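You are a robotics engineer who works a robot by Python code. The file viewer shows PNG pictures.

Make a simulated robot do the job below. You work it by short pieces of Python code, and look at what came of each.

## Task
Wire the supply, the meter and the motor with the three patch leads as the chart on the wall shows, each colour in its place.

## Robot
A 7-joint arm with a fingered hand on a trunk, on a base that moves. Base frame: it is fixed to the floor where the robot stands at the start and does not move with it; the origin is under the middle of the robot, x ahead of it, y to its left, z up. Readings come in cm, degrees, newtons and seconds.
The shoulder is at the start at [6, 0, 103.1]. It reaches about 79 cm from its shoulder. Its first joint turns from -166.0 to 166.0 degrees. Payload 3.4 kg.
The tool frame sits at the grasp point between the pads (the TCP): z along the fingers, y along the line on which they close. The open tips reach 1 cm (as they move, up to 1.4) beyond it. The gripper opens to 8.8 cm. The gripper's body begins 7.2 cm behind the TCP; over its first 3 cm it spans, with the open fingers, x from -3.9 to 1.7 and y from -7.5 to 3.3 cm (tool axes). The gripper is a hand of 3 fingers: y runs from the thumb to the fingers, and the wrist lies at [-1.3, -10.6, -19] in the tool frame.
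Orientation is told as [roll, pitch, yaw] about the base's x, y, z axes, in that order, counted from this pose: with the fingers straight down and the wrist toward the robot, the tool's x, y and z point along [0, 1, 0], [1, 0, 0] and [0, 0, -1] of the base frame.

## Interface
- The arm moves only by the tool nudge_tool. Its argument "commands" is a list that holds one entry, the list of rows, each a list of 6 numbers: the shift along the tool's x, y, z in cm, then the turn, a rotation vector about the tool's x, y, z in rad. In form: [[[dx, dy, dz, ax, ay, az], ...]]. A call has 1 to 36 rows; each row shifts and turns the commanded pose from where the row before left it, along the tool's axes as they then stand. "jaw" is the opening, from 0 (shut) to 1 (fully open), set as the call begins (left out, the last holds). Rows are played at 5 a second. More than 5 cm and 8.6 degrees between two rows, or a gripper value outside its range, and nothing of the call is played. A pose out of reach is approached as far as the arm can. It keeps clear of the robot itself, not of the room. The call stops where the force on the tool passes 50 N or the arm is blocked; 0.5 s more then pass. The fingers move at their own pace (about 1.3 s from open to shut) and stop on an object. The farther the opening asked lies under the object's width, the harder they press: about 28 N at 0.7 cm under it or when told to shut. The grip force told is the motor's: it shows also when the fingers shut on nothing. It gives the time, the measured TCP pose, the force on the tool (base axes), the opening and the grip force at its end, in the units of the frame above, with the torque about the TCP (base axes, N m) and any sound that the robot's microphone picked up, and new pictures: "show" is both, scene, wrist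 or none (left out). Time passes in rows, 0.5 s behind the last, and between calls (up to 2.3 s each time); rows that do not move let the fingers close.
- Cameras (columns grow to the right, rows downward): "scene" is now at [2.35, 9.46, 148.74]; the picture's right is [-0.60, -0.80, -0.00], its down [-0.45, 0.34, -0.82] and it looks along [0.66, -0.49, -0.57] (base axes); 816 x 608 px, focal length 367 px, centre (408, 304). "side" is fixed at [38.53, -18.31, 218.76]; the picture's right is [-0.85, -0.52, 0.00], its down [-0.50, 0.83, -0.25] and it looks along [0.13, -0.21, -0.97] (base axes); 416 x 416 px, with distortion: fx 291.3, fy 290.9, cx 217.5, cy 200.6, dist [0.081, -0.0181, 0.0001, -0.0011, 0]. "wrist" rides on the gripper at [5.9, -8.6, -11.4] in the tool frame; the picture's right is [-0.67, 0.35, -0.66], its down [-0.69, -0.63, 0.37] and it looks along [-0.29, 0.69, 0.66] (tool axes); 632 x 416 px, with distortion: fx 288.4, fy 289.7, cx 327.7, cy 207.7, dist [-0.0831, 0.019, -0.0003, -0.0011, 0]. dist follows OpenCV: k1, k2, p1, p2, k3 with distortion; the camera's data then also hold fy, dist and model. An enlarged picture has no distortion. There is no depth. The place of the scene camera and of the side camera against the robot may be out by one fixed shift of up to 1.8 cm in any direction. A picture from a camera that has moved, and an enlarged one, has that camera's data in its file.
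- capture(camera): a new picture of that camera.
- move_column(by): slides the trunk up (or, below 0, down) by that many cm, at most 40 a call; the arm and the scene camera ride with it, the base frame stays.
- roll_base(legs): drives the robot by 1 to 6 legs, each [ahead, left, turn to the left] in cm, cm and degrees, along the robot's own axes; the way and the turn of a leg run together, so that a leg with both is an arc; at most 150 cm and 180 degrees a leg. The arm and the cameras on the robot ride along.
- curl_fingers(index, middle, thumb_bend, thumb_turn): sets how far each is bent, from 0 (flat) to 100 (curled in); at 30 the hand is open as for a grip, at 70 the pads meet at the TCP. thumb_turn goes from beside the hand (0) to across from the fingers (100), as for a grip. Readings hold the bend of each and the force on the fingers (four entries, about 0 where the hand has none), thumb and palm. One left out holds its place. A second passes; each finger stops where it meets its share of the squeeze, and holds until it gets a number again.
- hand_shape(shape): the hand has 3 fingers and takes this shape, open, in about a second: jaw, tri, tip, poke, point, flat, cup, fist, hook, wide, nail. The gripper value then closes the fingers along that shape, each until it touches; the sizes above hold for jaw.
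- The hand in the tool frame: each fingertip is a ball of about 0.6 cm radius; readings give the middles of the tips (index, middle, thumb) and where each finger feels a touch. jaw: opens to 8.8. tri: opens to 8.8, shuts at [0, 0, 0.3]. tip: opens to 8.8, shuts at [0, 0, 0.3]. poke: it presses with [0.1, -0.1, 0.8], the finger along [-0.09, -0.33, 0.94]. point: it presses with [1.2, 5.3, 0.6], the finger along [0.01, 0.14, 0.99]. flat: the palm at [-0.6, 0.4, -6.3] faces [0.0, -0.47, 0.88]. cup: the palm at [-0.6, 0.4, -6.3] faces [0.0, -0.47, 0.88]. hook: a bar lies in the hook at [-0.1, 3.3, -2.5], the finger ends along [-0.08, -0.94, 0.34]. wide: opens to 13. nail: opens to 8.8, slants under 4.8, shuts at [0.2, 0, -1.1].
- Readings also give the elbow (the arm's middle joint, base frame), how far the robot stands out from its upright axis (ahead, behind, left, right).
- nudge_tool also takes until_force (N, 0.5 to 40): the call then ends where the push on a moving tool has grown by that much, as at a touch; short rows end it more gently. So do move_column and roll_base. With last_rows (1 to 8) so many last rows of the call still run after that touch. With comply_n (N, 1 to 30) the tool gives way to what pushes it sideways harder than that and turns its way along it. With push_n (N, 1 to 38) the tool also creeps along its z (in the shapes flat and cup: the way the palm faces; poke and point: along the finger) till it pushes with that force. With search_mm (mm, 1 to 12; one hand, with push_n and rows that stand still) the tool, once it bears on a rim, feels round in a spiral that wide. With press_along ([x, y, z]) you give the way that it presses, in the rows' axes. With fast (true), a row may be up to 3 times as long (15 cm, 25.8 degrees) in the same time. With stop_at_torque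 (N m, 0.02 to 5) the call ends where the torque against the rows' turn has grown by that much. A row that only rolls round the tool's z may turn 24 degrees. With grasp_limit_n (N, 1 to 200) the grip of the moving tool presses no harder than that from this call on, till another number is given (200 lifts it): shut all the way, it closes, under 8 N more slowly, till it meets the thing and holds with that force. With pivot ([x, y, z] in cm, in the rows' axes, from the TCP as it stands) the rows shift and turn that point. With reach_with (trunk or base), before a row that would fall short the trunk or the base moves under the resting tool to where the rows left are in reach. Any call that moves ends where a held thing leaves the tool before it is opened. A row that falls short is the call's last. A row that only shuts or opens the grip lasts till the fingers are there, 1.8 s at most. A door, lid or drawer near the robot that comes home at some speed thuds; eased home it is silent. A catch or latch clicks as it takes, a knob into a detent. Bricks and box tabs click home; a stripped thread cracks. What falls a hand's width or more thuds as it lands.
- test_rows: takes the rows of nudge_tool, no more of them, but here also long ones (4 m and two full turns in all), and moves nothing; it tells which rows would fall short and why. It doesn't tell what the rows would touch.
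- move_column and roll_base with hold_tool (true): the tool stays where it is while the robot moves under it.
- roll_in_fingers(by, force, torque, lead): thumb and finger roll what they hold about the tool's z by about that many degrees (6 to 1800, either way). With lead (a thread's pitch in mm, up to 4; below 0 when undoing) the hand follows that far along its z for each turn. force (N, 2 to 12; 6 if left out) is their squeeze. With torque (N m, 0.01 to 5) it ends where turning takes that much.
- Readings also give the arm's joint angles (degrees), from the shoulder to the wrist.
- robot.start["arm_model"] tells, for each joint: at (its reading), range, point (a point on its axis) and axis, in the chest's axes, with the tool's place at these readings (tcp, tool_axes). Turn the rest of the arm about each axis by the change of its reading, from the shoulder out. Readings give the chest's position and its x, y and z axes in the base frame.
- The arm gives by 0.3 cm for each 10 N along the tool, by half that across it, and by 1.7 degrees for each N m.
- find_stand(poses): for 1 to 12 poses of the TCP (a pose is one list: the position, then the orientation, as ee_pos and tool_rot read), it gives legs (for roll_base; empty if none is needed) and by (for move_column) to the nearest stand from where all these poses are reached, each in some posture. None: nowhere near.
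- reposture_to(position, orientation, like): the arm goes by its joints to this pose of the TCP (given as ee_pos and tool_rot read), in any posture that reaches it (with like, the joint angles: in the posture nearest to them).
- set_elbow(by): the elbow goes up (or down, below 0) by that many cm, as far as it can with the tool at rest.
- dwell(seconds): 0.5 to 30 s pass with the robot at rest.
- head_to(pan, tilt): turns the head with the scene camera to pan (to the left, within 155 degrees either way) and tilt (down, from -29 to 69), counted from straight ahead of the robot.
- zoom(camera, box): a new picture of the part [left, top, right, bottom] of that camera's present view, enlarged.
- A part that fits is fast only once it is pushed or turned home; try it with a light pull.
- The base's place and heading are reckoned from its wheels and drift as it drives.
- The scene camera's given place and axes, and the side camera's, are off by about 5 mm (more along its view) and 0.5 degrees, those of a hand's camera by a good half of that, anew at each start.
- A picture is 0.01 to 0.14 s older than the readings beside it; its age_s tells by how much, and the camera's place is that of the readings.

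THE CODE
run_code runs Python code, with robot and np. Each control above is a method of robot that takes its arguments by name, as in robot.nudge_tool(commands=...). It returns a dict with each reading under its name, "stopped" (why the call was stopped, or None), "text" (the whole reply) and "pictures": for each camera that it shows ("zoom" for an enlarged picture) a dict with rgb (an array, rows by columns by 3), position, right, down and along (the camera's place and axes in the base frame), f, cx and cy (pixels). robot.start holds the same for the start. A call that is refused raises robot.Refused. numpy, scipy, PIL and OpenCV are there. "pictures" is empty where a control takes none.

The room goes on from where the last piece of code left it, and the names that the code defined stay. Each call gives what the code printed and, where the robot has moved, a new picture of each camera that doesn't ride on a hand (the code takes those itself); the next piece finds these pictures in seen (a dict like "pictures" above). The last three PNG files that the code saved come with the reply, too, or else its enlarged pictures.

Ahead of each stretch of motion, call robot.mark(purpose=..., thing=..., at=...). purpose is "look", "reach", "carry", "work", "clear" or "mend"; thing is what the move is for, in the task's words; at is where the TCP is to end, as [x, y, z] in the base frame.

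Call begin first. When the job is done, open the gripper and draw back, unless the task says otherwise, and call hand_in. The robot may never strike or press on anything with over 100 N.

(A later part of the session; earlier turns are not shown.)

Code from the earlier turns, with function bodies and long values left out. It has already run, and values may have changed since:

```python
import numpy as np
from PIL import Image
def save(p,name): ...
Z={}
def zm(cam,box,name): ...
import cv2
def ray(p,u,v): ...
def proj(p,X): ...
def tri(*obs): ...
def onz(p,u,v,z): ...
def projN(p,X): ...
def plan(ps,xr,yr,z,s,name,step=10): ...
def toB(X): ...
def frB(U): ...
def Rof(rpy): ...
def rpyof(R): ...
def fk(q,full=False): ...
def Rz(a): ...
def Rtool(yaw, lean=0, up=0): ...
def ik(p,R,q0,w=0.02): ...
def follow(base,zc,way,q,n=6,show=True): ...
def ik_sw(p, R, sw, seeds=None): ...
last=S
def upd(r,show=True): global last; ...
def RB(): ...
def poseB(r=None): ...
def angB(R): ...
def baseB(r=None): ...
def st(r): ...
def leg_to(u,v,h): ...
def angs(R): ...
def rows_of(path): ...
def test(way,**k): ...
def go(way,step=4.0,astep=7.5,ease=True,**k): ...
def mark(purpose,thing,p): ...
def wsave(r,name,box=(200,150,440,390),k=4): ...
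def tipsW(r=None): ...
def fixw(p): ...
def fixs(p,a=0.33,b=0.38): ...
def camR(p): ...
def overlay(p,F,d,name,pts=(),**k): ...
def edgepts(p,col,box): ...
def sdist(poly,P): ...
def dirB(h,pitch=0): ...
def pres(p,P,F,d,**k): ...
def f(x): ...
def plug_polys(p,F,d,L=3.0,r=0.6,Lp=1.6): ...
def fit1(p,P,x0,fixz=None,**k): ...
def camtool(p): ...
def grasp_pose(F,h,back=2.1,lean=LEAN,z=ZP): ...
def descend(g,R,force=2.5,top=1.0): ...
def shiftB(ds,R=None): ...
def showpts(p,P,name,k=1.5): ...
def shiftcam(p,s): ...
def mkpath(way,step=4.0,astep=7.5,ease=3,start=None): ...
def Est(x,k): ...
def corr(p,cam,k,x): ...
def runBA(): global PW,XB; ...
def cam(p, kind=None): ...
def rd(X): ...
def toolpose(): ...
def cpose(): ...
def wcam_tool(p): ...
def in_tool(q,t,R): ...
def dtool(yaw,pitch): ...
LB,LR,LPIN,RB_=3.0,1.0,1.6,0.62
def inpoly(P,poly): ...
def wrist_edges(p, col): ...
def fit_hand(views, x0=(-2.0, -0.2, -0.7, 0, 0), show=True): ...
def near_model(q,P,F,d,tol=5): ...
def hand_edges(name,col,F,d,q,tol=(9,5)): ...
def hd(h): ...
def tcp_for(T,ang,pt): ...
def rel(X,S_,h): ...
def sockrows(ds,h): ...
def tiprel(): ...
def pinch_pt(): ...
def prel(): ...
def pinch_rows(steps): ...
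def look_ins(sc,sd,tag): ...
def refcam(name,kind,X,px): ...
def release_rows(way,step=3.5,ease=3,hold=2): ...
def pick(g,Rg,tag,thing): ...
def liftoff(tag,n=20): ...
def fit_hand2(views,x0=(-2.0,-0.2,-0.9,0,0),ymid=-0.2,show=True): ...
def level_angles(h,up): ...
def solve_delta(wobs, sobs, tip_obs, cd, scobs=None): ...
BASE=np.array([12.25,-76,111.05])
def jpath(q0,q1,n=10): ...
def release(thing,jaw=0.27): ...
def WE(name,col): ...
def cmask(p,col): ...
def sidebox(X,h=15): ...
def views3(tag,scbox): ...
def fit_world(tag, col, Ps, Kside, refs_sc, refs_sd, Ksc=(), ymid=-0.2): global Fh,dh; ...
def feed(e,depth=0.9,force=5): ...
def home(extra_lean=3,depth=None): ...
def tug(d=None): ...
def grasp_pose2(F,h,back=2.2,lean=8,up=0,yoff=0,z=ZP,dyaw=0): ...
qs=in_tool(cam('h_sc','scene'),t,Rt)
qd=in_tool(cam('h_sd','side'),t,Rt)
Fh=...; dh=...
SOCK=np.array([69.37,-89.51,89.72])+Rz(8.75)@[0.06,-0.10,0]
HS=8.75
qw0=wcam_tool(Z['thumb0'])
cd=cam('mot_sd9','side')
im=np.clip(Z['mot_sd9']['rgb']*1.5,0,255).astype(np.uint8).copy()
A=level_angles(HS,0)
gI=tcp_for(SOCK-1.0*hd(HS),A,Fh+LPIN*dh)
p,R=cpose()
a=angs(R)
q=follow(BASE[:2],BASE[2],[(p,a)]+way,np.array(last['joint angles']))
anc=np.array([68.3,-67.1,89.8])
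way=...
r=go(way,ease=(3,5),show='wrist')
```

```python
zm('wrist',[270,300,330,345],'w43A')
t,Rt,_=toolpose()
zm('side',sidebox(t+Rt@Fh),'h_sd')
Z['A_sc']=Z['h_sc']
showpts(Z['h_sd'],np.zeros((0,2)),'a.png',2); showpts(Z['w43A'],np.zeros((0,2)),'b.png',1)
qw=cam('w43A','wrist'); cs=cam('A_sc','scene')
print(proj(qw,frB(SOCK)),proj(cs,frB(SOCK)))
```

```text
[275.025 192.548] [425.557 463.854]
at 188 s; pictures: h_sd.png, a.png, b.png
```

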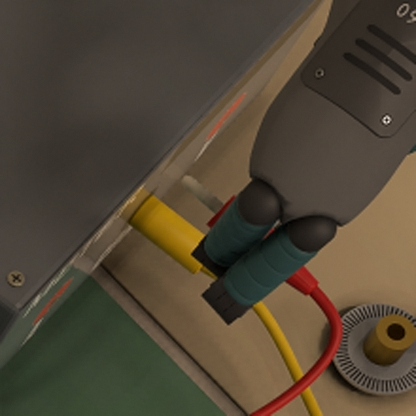

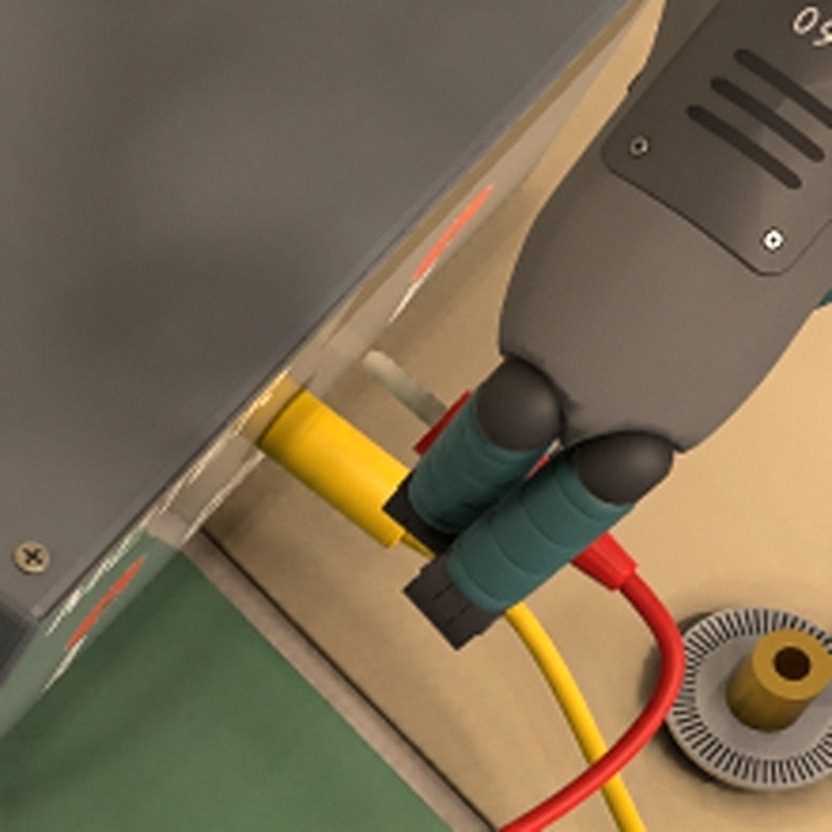

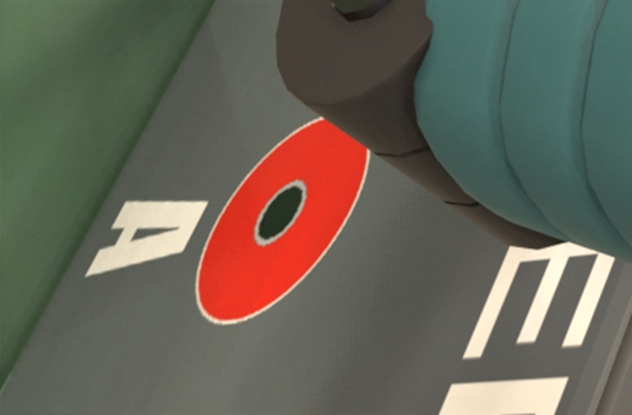

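```python
cd=cam('h_sd','side'); Z['A_sd']=Z['h_sd']
X,e=tri((qw,281,213),(cs,424,463),(cd,54,300.5)); print(rel(toB(X),SOCK,HS),e)
X,e=tri((qw,281,213),(cs,424,463)); print(rel(toB(X),SOCK,HS),e)
for nm,q,px in (('w',qw,(281,213)),('s',cs,(424,463)),('d',cd,(54,300.5))):
    o,d=ray(q,*px); print(nm,rel(toB(o+d*(89.72-o[2])/d[2]),SOCK,HS),Rz(-HS)@toB(d))
t,Rt,_=toolpose()
qwt=wcam_tool(Z['w43z3']); qs=in_tool(cs,t,Rt); qd=in_tool(cd,t,Rt)
Ps=edgepts(Z['A_sc'],'r',(570,320,680,465)); Ps=Ps[Ps[:,1]>340]
Fh,dh=fit_hand2([(qwt,WE('w43z3','r'),[],0.02),(qs,Ps,[],0.15),(qd,None,[(1.6,184,178),(0,222,211.5),(-4.0,314,290)],0.15)],ymid=-0.15)
```

```text
[ 0.094 -0.071 -0.031] [0.06, 0.07, 0.06]
[ 0.178 -0.052 -0.133] [0.04, 0.04]
w [ 0.143 -0.101  0.   ] [ 0.459  0.377 -0.804]
s [0.035 0.028 0.   ] [ 0.542 -0.411 -0.733]
d [ 0.046 -0.099  0.   ] [ 0.086 -0.561 -0.824]
front [-1.922 -0.187 -1.255] yaw,pitch [-1.371  4.639] tip [-3.516 -0.225 -1.385] offs [ 0.001  0.    -0.036 -0.011  0.1    0.066] sd [0.031 0.043 0.055 0.32  0.425] cost 9.868231167706762
at 188 s; pictures: fit.png
```

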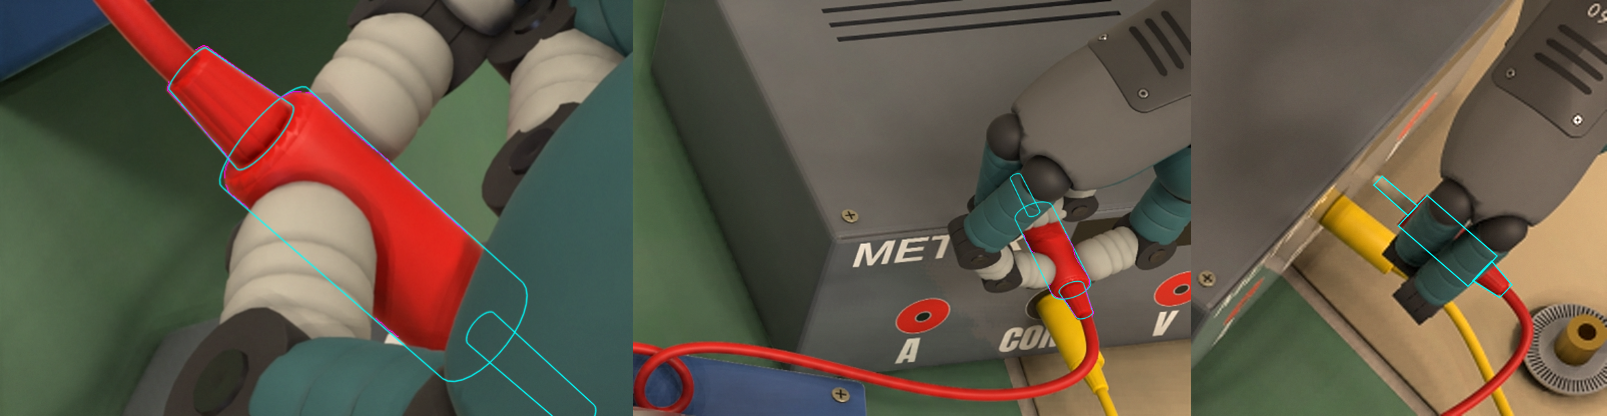

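```python
SOCK=SOCK+Rz(HS)@[0.09,-0.06,-0.02]
A=(100.1,1.0,0); gI=tcp_for(SOCK-0.9*hd(HS)+[0,0,0.15],A,Fh+LPIN*dh); print(SOCK,gI)
mark('carry','red lead, free plug to meter A',gI)
r=go([(gI+[0,-0.2,3.5],A),(gI,A)],step=1.6,ease=(2,3),until_force=5); print(r['finger forces'],r.get('touch'))
views3('w44z3',[510,325,580,378])
```

```text
[ 69.543 -89.645  89.7  ] [ 65.176 -90.173  88.404]
t 192.3 stop None | B [ 64.918 -90.146  88.45 ] xaxis [-0.984 -0.177 -0.014] zaxis [ 0.013  0.008 -1.   ] | F(B) [0.497 1.25  0.4  ] gap 0.62 gf 20.1
   q [27.1, 69.1, 2.4, 44.9, 27.6, 89.4, -132.3] elb [ 41.091 -87.616 117.18 ] chest [ 12.178 -76.155 110.95 ] 0.0028849689324204064
   rows 8 target [ 65.176 -90.173  88.404] ang [100.201   0.8     0.3  ]
[18.9, 0.0, 0.0, 0.0, 17.7, 0.1] [[0.26, 0.38, -0.9], None, [0.19, -0.76, -1.16]]
tip rel [-0.997  0.083  0.215]
at 192 s; pictures: scene, side, a.png, b.png, c.png
```

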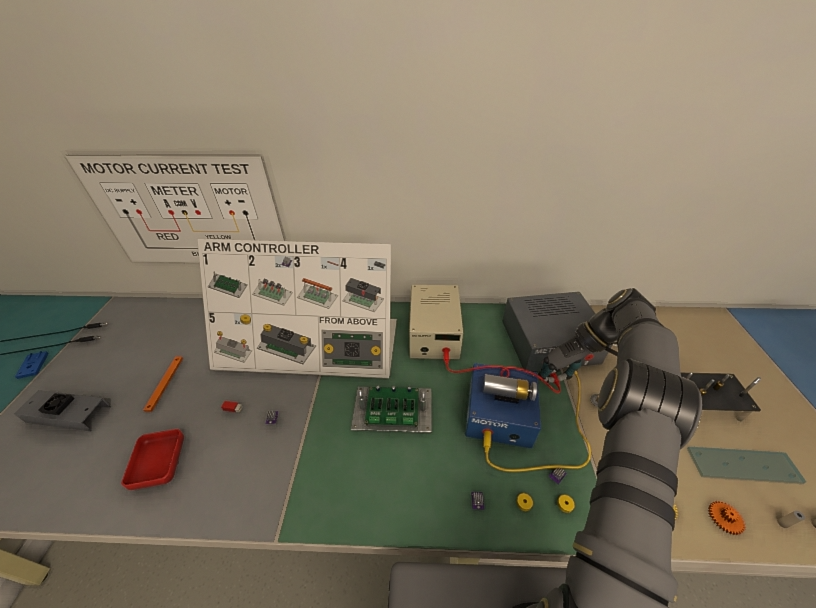

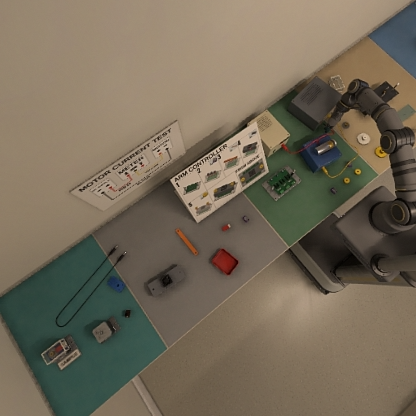

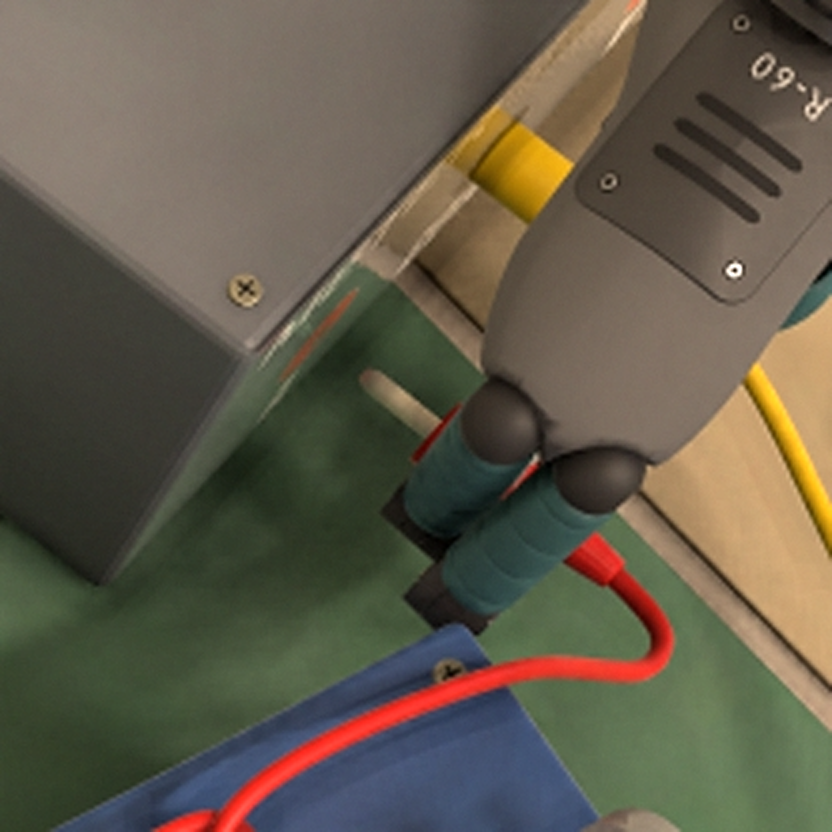

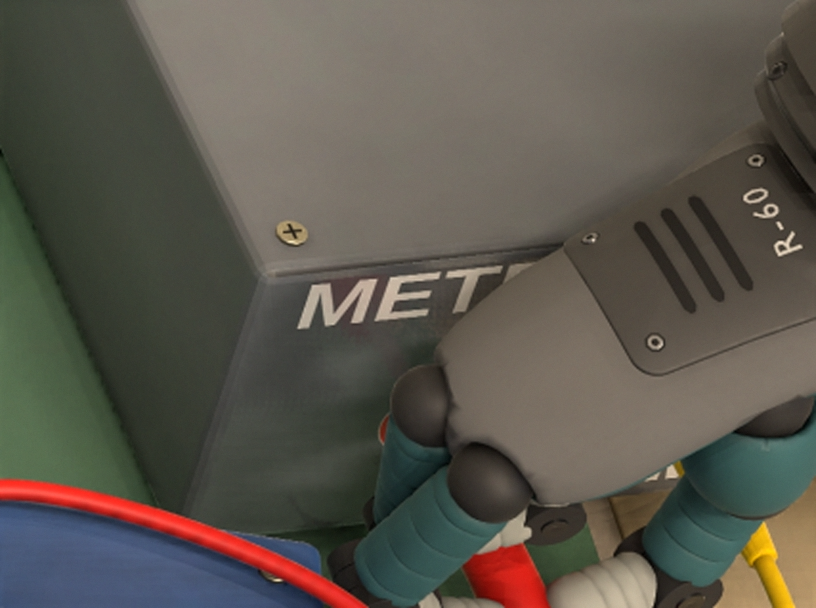

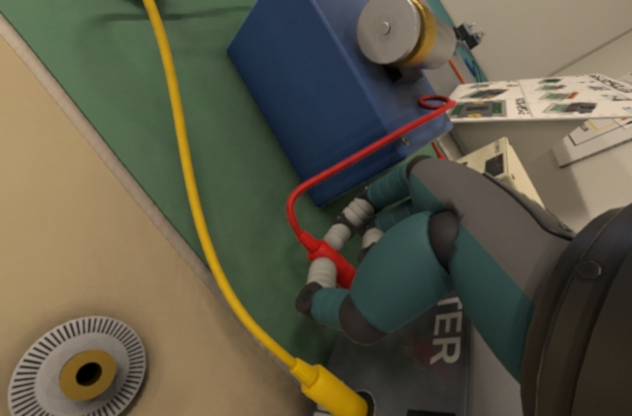

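```python
zm('scene',[520,338,590,392],'h_sc'); showpts(Z['h_sc'],np.zeros((0,2)),'b.png',1)
cs0=cam('A_sc','scene'); cd0=cam('A_sd','side')
print('screw',toB(tri((cs0,317,315),(cd0,15.5,278))[0]),rd(PW['metFL']))
```

```text
screw [ 69.862 -85.89   94.802] [ 69.813 -85.854  94.835]
at 192 s; pictures: h_sc.png, b.png
```

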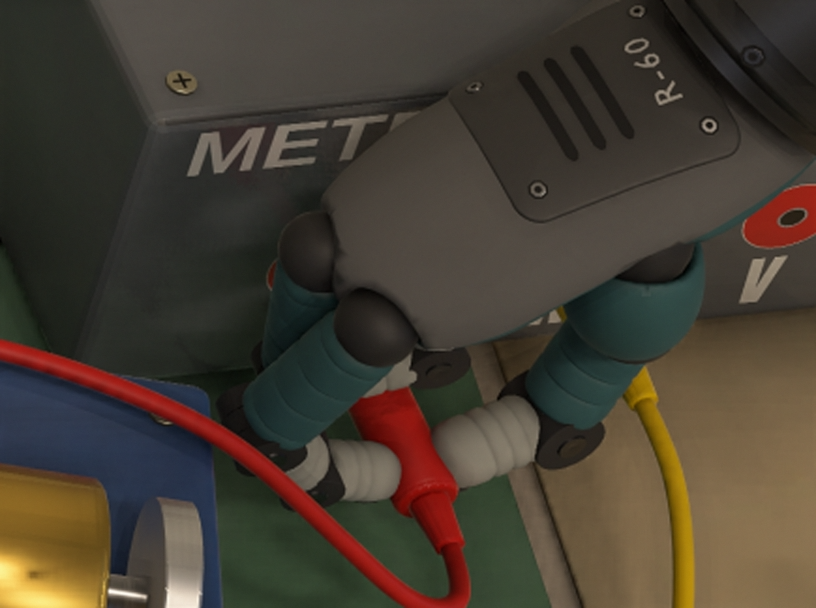

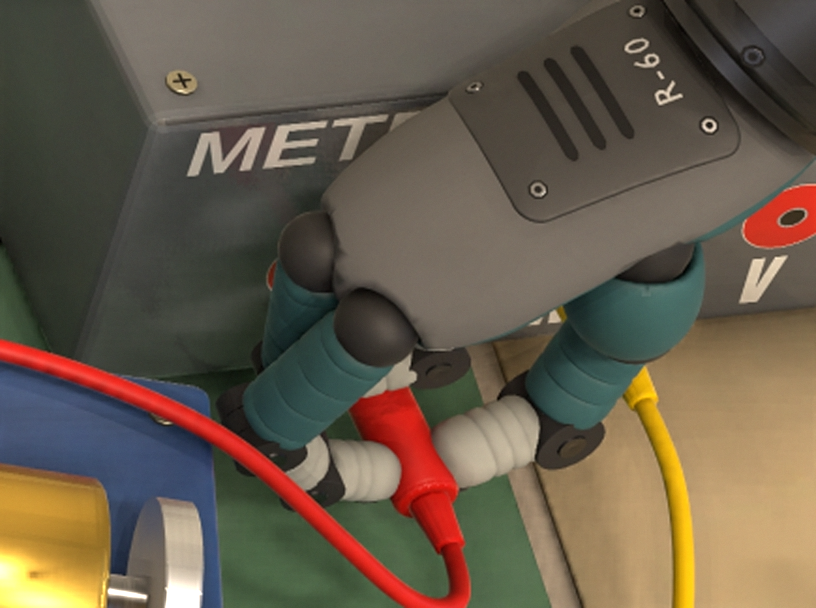

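```python
q=refcam('A_sc','scene',frB(SOCK),(424,463))
scr=toB(onz(q,317,315,94.82)); Vv=toB(onz(q,802,422,SOCK[2])); print(scr,rel(Vv,SOCK,HS))
Ps=edgepts(Z['h_sc'],'r',(345,395,475,552)); Ps=Ps[~((Ps[:,0]<400)&(Ps[:,1]>520))]
e=fit_world('w44z3','r',Ps,[(1.6,181.5,188),(0,219,215.5),(-4.0,308,287)],[(scr,(181,81)),(Vv,(792,217))],[(SOCK,(159.5,167))],ymid=-0.17)
```

```text
[ 69.882 -85.927  94.82 ] [  0.036 -10.013   0.   ]
scene anchor shifts [[0.01, -0.06, 0.04], [0.03, -0.05, 0.05]]
side anchor shifts [[0.04, 0.01, 0.0]]
in hand [-1.914 -0.195 -1.188] [-0.847  1.948] shift [-0.042  0.084  0.158] cost 14.999248246854055
TIP REL (cameras) [-1.041  0.175  0.231] (robot) [-0.999  0.09   0.073] dir [0.999 0.011 0.048]
at 192 s; pictures: fit.png
```

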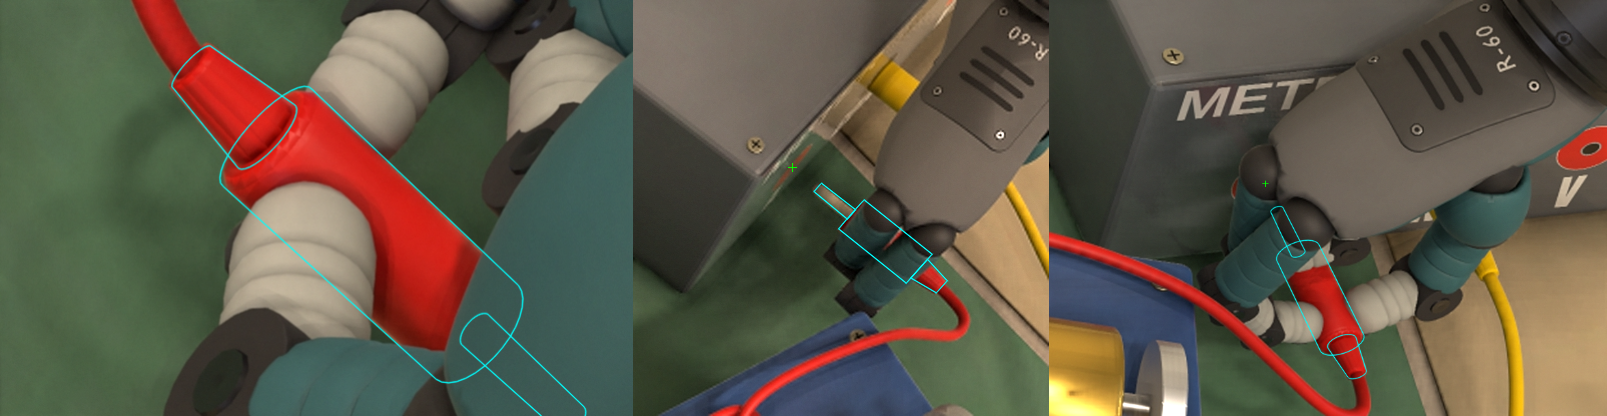

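```python
mark('work','red lead plug into meter A',cpose()[0]+2.6*hd(HS))
r=feed(np.array([-1.0,0.115,0.11]))
t,Rt,_=toolpose(); zm('side',sidebox(t+Rt@Fh),'h_sd'); showpts(Z['h_sd'],np.zeros((0,2)),'a.png',2)
```

```text
t 194.9 stop stopped in row 10: the force on the tool changed by as much as was asked; the commanded pose now lies on the row's line, as far along as the tool got | B [ 66.627 -89.951  88.53 ] xaxis [-0.984 -0.177 -0.014] zaxis [ 0.013  0.008 -1.   ] | F(B) [-0.347  0.938  1.6  ] gap 0.63 gf 20.5
   q [26.1, 76.4, 2.7, 31.5, 27.6, 94.3, -128.8] elb [ 41.934 -87.475 113.6  ] chest [ 12.175 -76.146 110.95 ] 0.0028849689324204064
tip rel [ 0.572 -0.023  0.022] F [-0.2   0.98  1.6 ] [18.9, 0.0, 0.0, 0.0, 17.8, 0.0] [[0.15, 0.43, -0.9], None, [0.4, -0.68, -1.17]]
at 195 s; pictures: scene, side, h_sd.png, a.png
```

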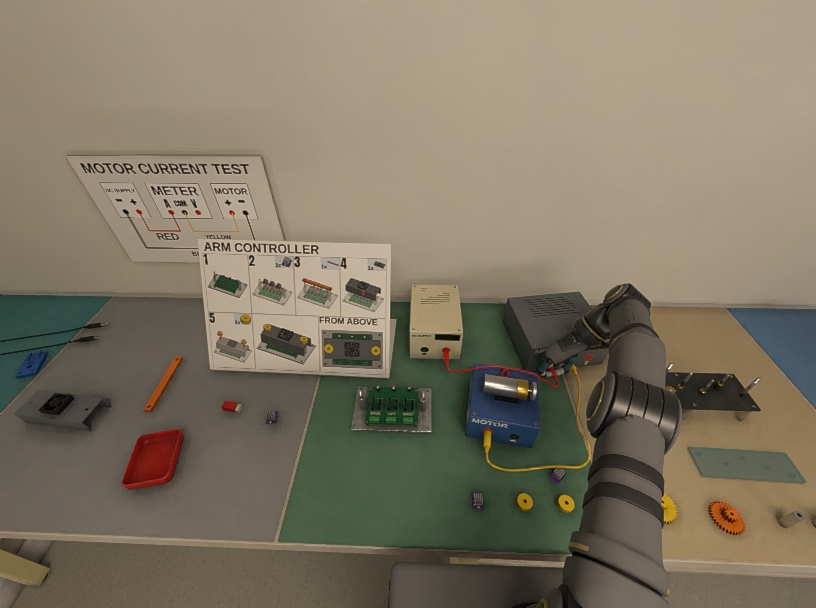

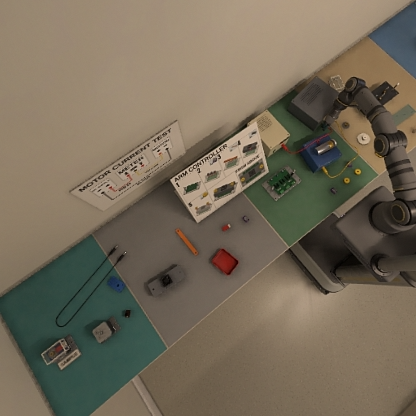

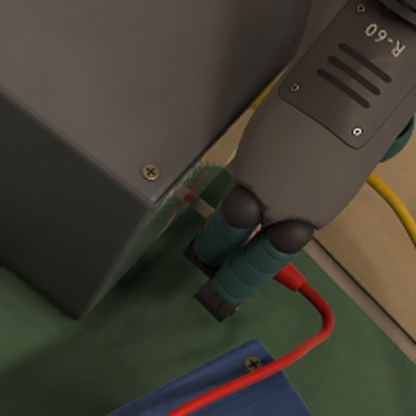

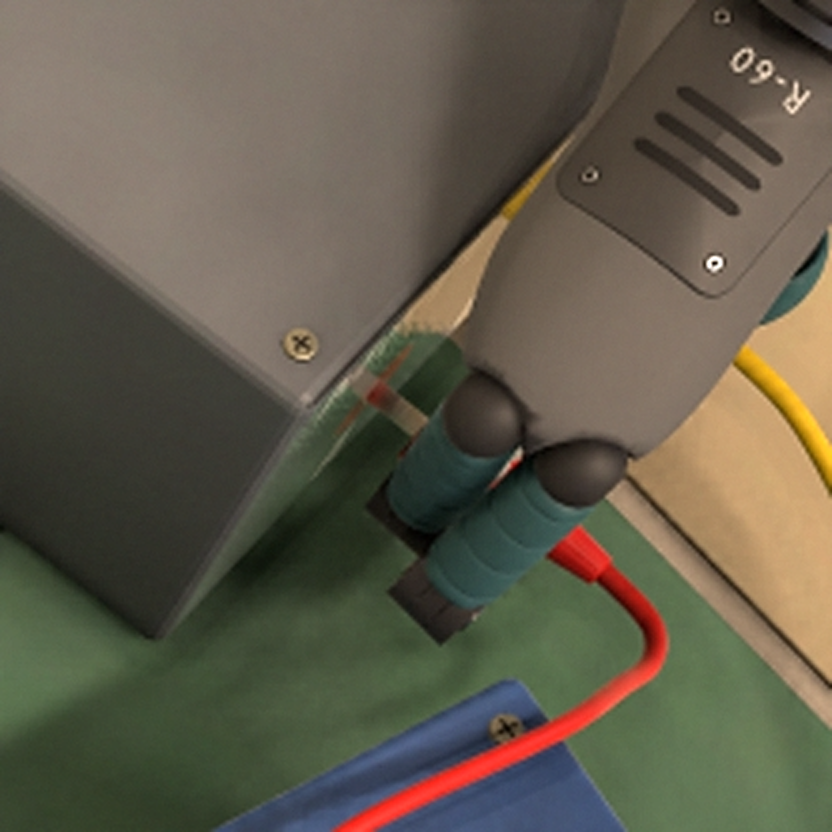

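```python
def home_rows(adv,dlean,dup,extra=9):
    p0,R_=cpose(); a0=angs(R_); piv=np.array([0.15,-0.19,-1.1]); c=p0+R_@piv; path=[(p0,R_)]; n=len(adv); s=0
    for i,d in enumerate(list(adv)+[0.12]*extra):
        s+=d; k=min(1,(i+1)/n); R=Rtool(a0[0],a0[1]+dlean*k,a0[2]+dup*k); path.append((c+s*hd(HS)-R@piv,R))
    return path
path=home_rows([0.15,0.25,0.3,0.3],7,-5)
rows=rows_of(path); print(robot.test_rows(commands=[rows])['text'])
q=np.array(last['joint angles'])
for p,R in path[::2]:
    q,e=ik(p-BASE,R,q); print(p.round(2),q.round(0),round(e,2))
```

```text
every row is in reach
fingertips at the last pose, as now bent (base frame): [[33.1, -107.2, 89.4], [33.5, -107.8, 93.3], [32.8, -108.9, 89.6]]
[ 66.63 -89.98  88.43] [  26.   76.    3.   32.   28.   94. -129.] 0.0
[ 67.1  -89.96  88.44] [  26.   70.    3.   42.   28.   87. -133.] 0.0
[ 67.77 -89.9   88.45] [  26.   66.    3.   49.   28.   80. -136.] 0.0
[ 68.01 -89.86  88.45] [  26.   67.    3.   47.   28.   81. -136.] 0.0
[ 68.24 -89.83  88.45] [  26.   68.    3.   46.   28.   81. -136.] 0.0
[ 68.48 -89.79  88.45] [  26.   69.    3.   45.   28.   82. -135.] 0.0
[ 68.72 -89.75  88.45] [  25.   70.    3.   43.   28.   82. -135.] 0.0
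at 195 s; pictures: scene, side
```

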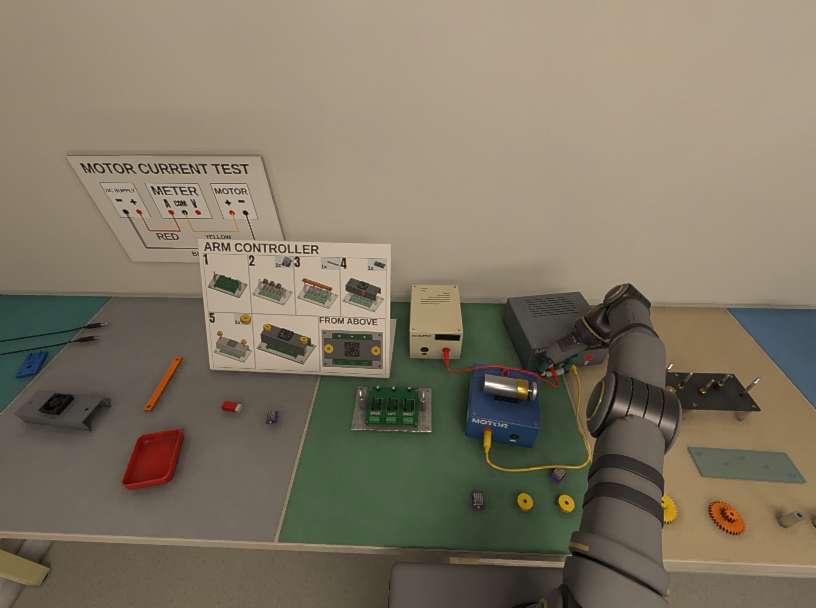

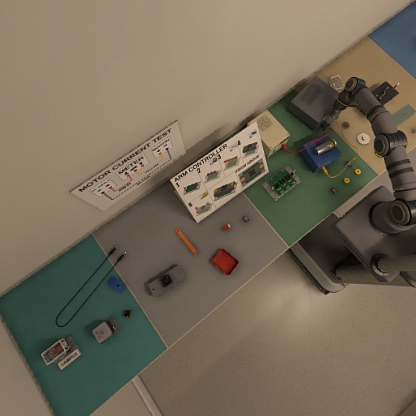

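```python
rows=rows_of(home_rows([0.15,0.25,0.3,0.3],6,-5))
mark('work','red lead plug into meter A',cpose()[0]+1.2*hd(HS))
r=upd(robot.nudge_tool(commands=[rows],until_force=13))
print('tip rel',tiprel(),'pinch',prel(),'F',Rz(-HS)@toB(r['force']),r['finger forces'],r.get('touch'),r.get('sound'))
views3('w45z3',[520,338,590,392])
```

```text
t 196.6 stop stopped in row 6: the force on the tool changed by as much as was asked; the commanded pose now lies on the row's line, as far along as the tool got | B [ 67.295 -89.971  88.37 ] xaxis [-0.976 -0.183 -0.115] zaxis [ 0.127 -0.058 -0.99 ] | F(B) [-4.268  0.873  1.6  ] gap 0.62 gf 20.3
   q [26.1, 66.0, 2.9, 49.2, 27.2, 81.1, -135.3] elb [ 41.304 -87.185 118.5  ] chest [ 12.121 -76.144 110.95 ] 0.008258947888961643
tip rel [1.07  0.05  0.388] pinch [-2.504 -0.027 -0.15 ] F [-4.086  1.513  1.6  ] [19.4, 0.0, 0.0, 0.0, 17.4, 0.0] [[0.19, 0.35, -0.87], None, [0.35, -0.85, -1.07]] None
tip rel [1.07  0.05  0.388]
at 197 s; pictures: scene, side, a.png, b.png, c.png
```

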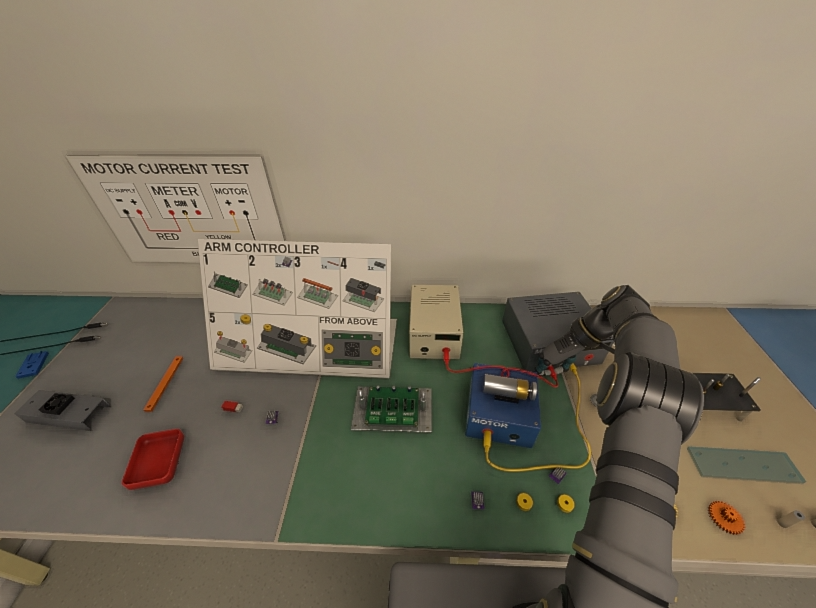

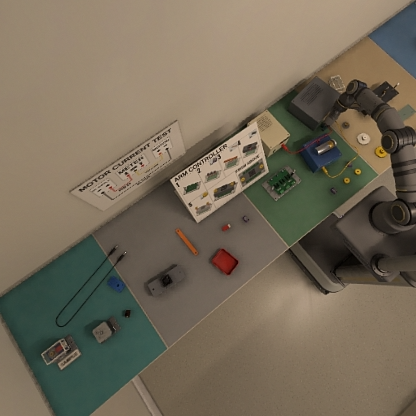

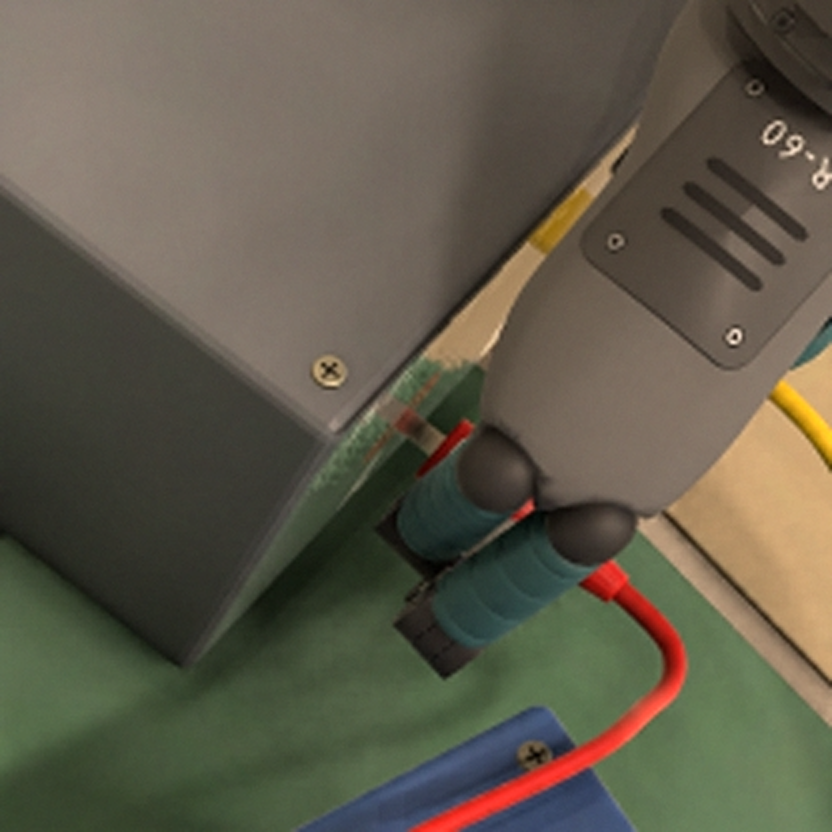

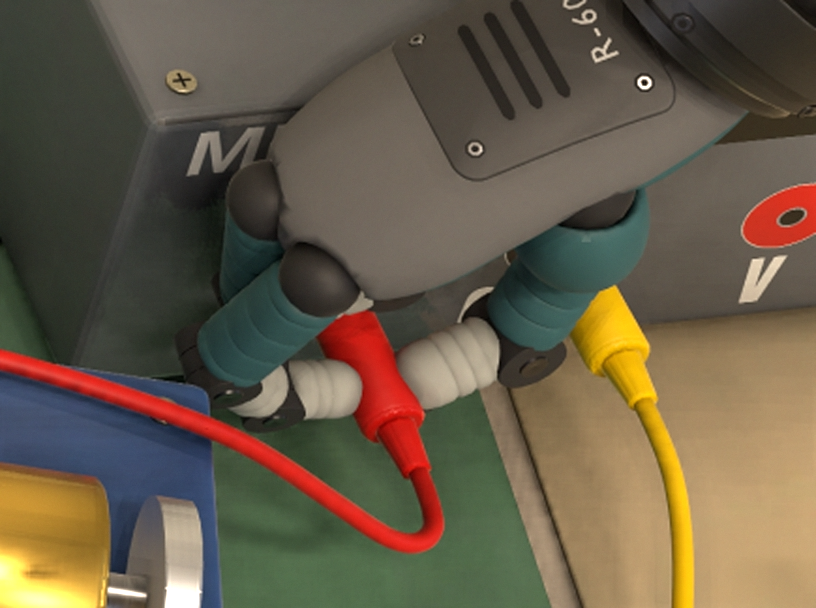

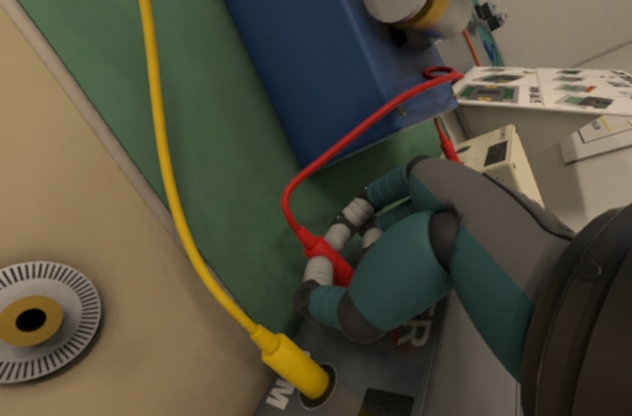

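```python
Ps=edgepts(Z['h_sc'],'r',(315,318,440,478)); Ps=Ps[~((Ps[:,0]<345)&(Ps[:,1]>420))]
e=fit_world('w45z3','r',Ps,[(0,223,224),(-4.0,309,295)],[(scr,(181,81)),(Vv,(792,217))],[(SOCK,(202,207))],ymid=-0.22)
print(prel())
```

```text
scene anchor shifts [[0.02, -0.05, 0.04], [0.04, -0.04, 0.06]]
side anchor shifts [[0.04, 0.04, -0.02]]
in hand [-1.675 -0.204 -1.008] [-0.638 -2.756] shift [-0.096  0.052  0.161] cost 15.661272524709585
TIP REL (cameras) [0.772 0.068 0.215] (robot) [0.869 0.015 0.054] dir [0.998 0.019 0.067]
[-2.5   -0.048 -0.173]
at 197 s; pictures: fit.png
```

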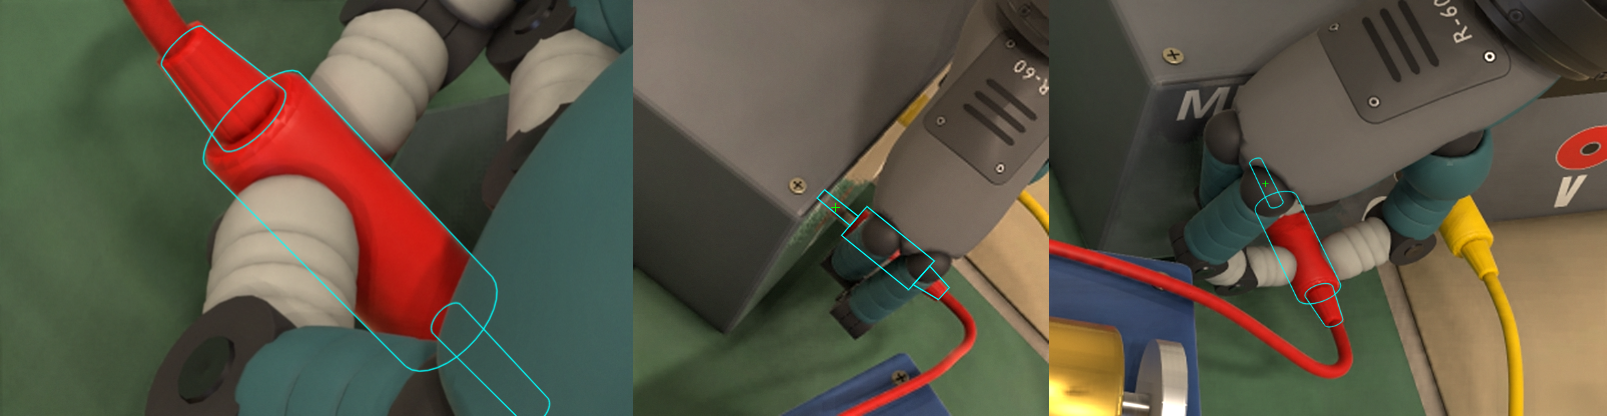

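```python
rows=sockrows([(-0.08,0.04,0.12),(0.0,0.03,0.10),(0.2,0,0),(0.2,0,0),(0.2,0,0)]+[(0.12,0,0)]*8,HS)
r=upd(robot.nudge_tool(commands=[rows],until_force=12))
print('tip rel',tiprel(),'pinch',prel(),'F',Rz(-HS)@toB(r['force']),r['finger forces'],r.get('touch'),r.get('sound'))
views3('w46z3',[520,338,590,392])
```

```text
t 199.9 stop stopped in row 13: the force on the tool changed by as much as was asked; the commanded pose now lies on the row's line, as far along as the tool got | B [ 68.016 -89.843  88.74 ] xaxis [-0.976 -0.182 -0.12 ] zaxis [ 0.132 -0.059 -0.989] | F(B) [-6.658  0.416  2.2  ] gap 0.65 gf 19.7
   q [25.6, 68.1, 3.2, 45.2, 27.1, 82.3, -134.1] elb [ 41.113 -86.755 117.3  ] chest [ 12.136 -76.011 110.92 ] 0.008258947888961643
tip rel [1.614 0.016 0.293] pinch [-1.754 -0.05   0.05 ] F [-6.517  1.424  2.2  ] [21.7, 0.0, 0.1, 0.1, 18.5, 0.1] [[0.11, 0.36, -0.9], None, [0.29, -0.82, -1.05]] None
tip rel [1.614 0.016 0.293]
at 200 s; pictures: scene, side, a.png, b.png, c.png
```

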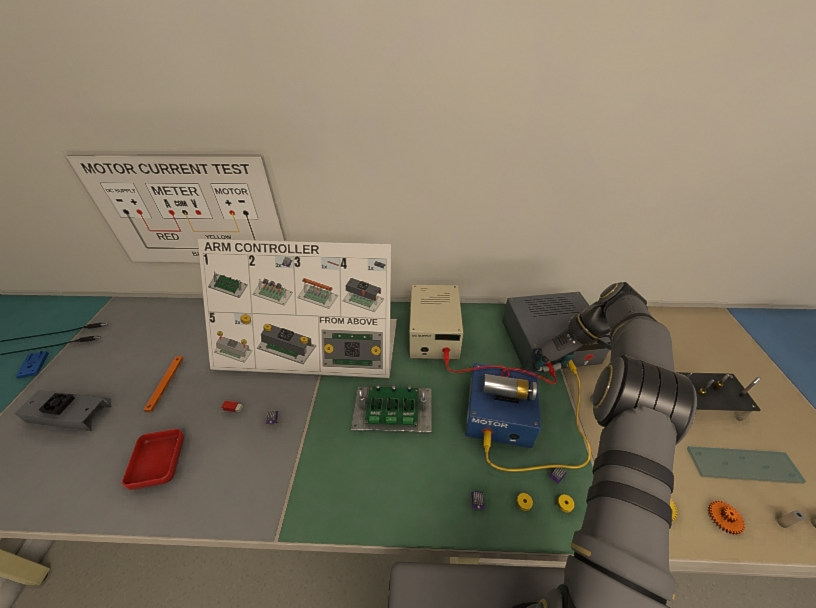

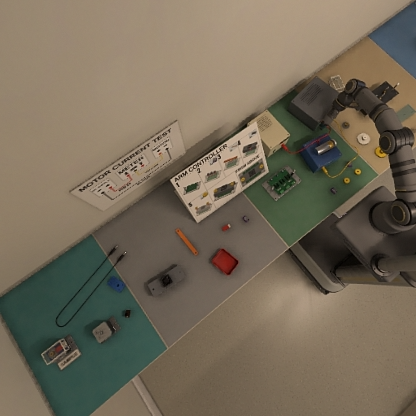

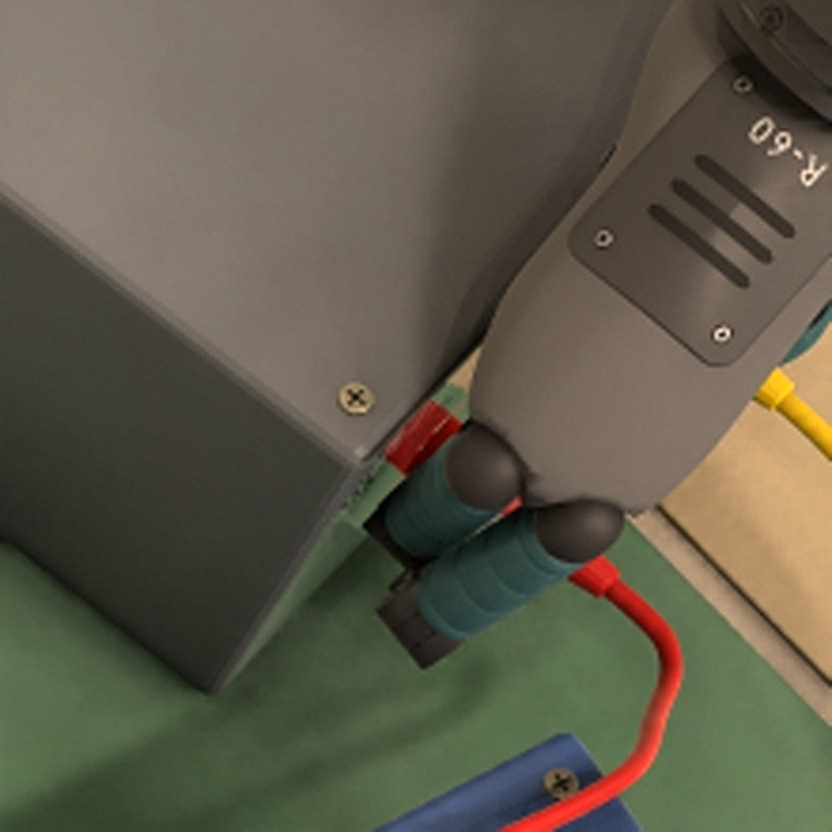

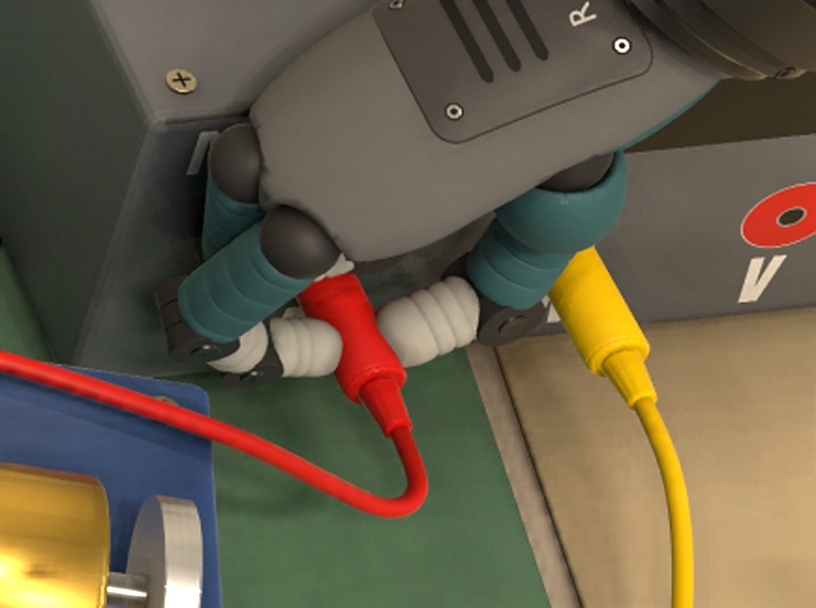

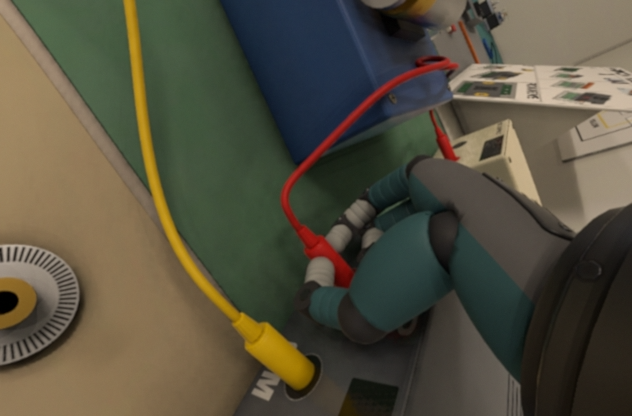

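```python
q=refcam('h_sc','scene',frB(scr),(181,81))
for nm,px in (('red',(399,429)),('yel',(642,401))): print(nm,rel(toB(onz(q,*px,SOCK[2])),SOCK,HS))
qd=refcam('h_sd','side',frB(scr),(178,199)); print(rel(toB(onz(qd,306,292,SOCK[2])),SOCK,HS))
t,Rt,_=toolpose(); zm('side',sidebox(t+Rt@Fh,8),'h_sd2'); showpts(Z['h_sd2'],np.zeros((0,2)),'a.png',2)
```

```text
red [-3.992 -0.017  0.   ]
yel [-3.956 -4.944  0.   ]
[-3.995 -0.026 -0.   ]
at 200 s; pictures: h_sd2.png, a.png
```

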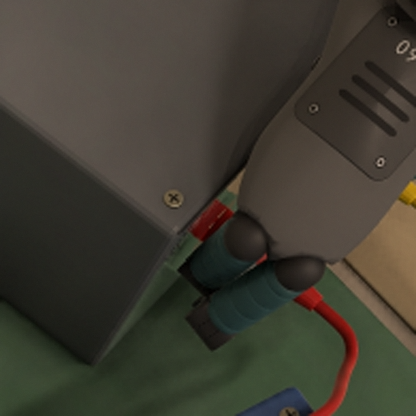

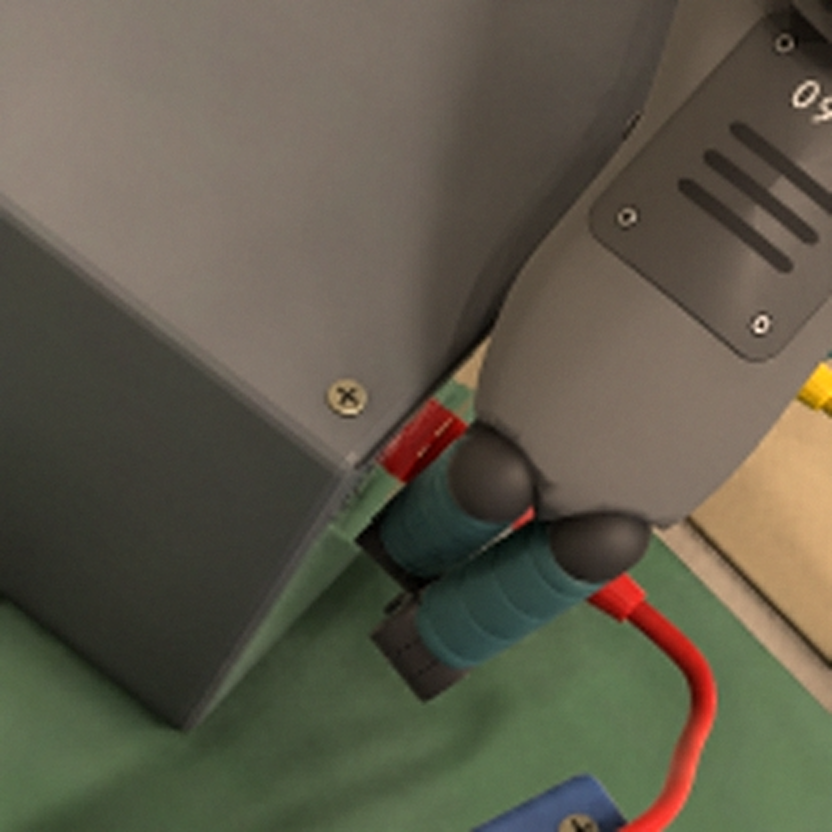

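```python
mark('work','red lead plug in meter A, light pull',cpose()[0]-0.6*hd(HS))
tug(0.62)
zm('scene',[520,338,590,392],'h_sc'); t,Rt,_=toolpose(); zm('side',sidebox(t+Rt@Fh,12),'h_sd2'); showpts(Z['h_sd2'],np.zeros((0,2)),'a.png',2)
```

```text
pull [ 4.839 -0.103  0.   ] pinch [-1.977 -0.124 -0.026]
at 201 s; pictures: scene, side, h_sc.png, h_sd2.png, a.png
```

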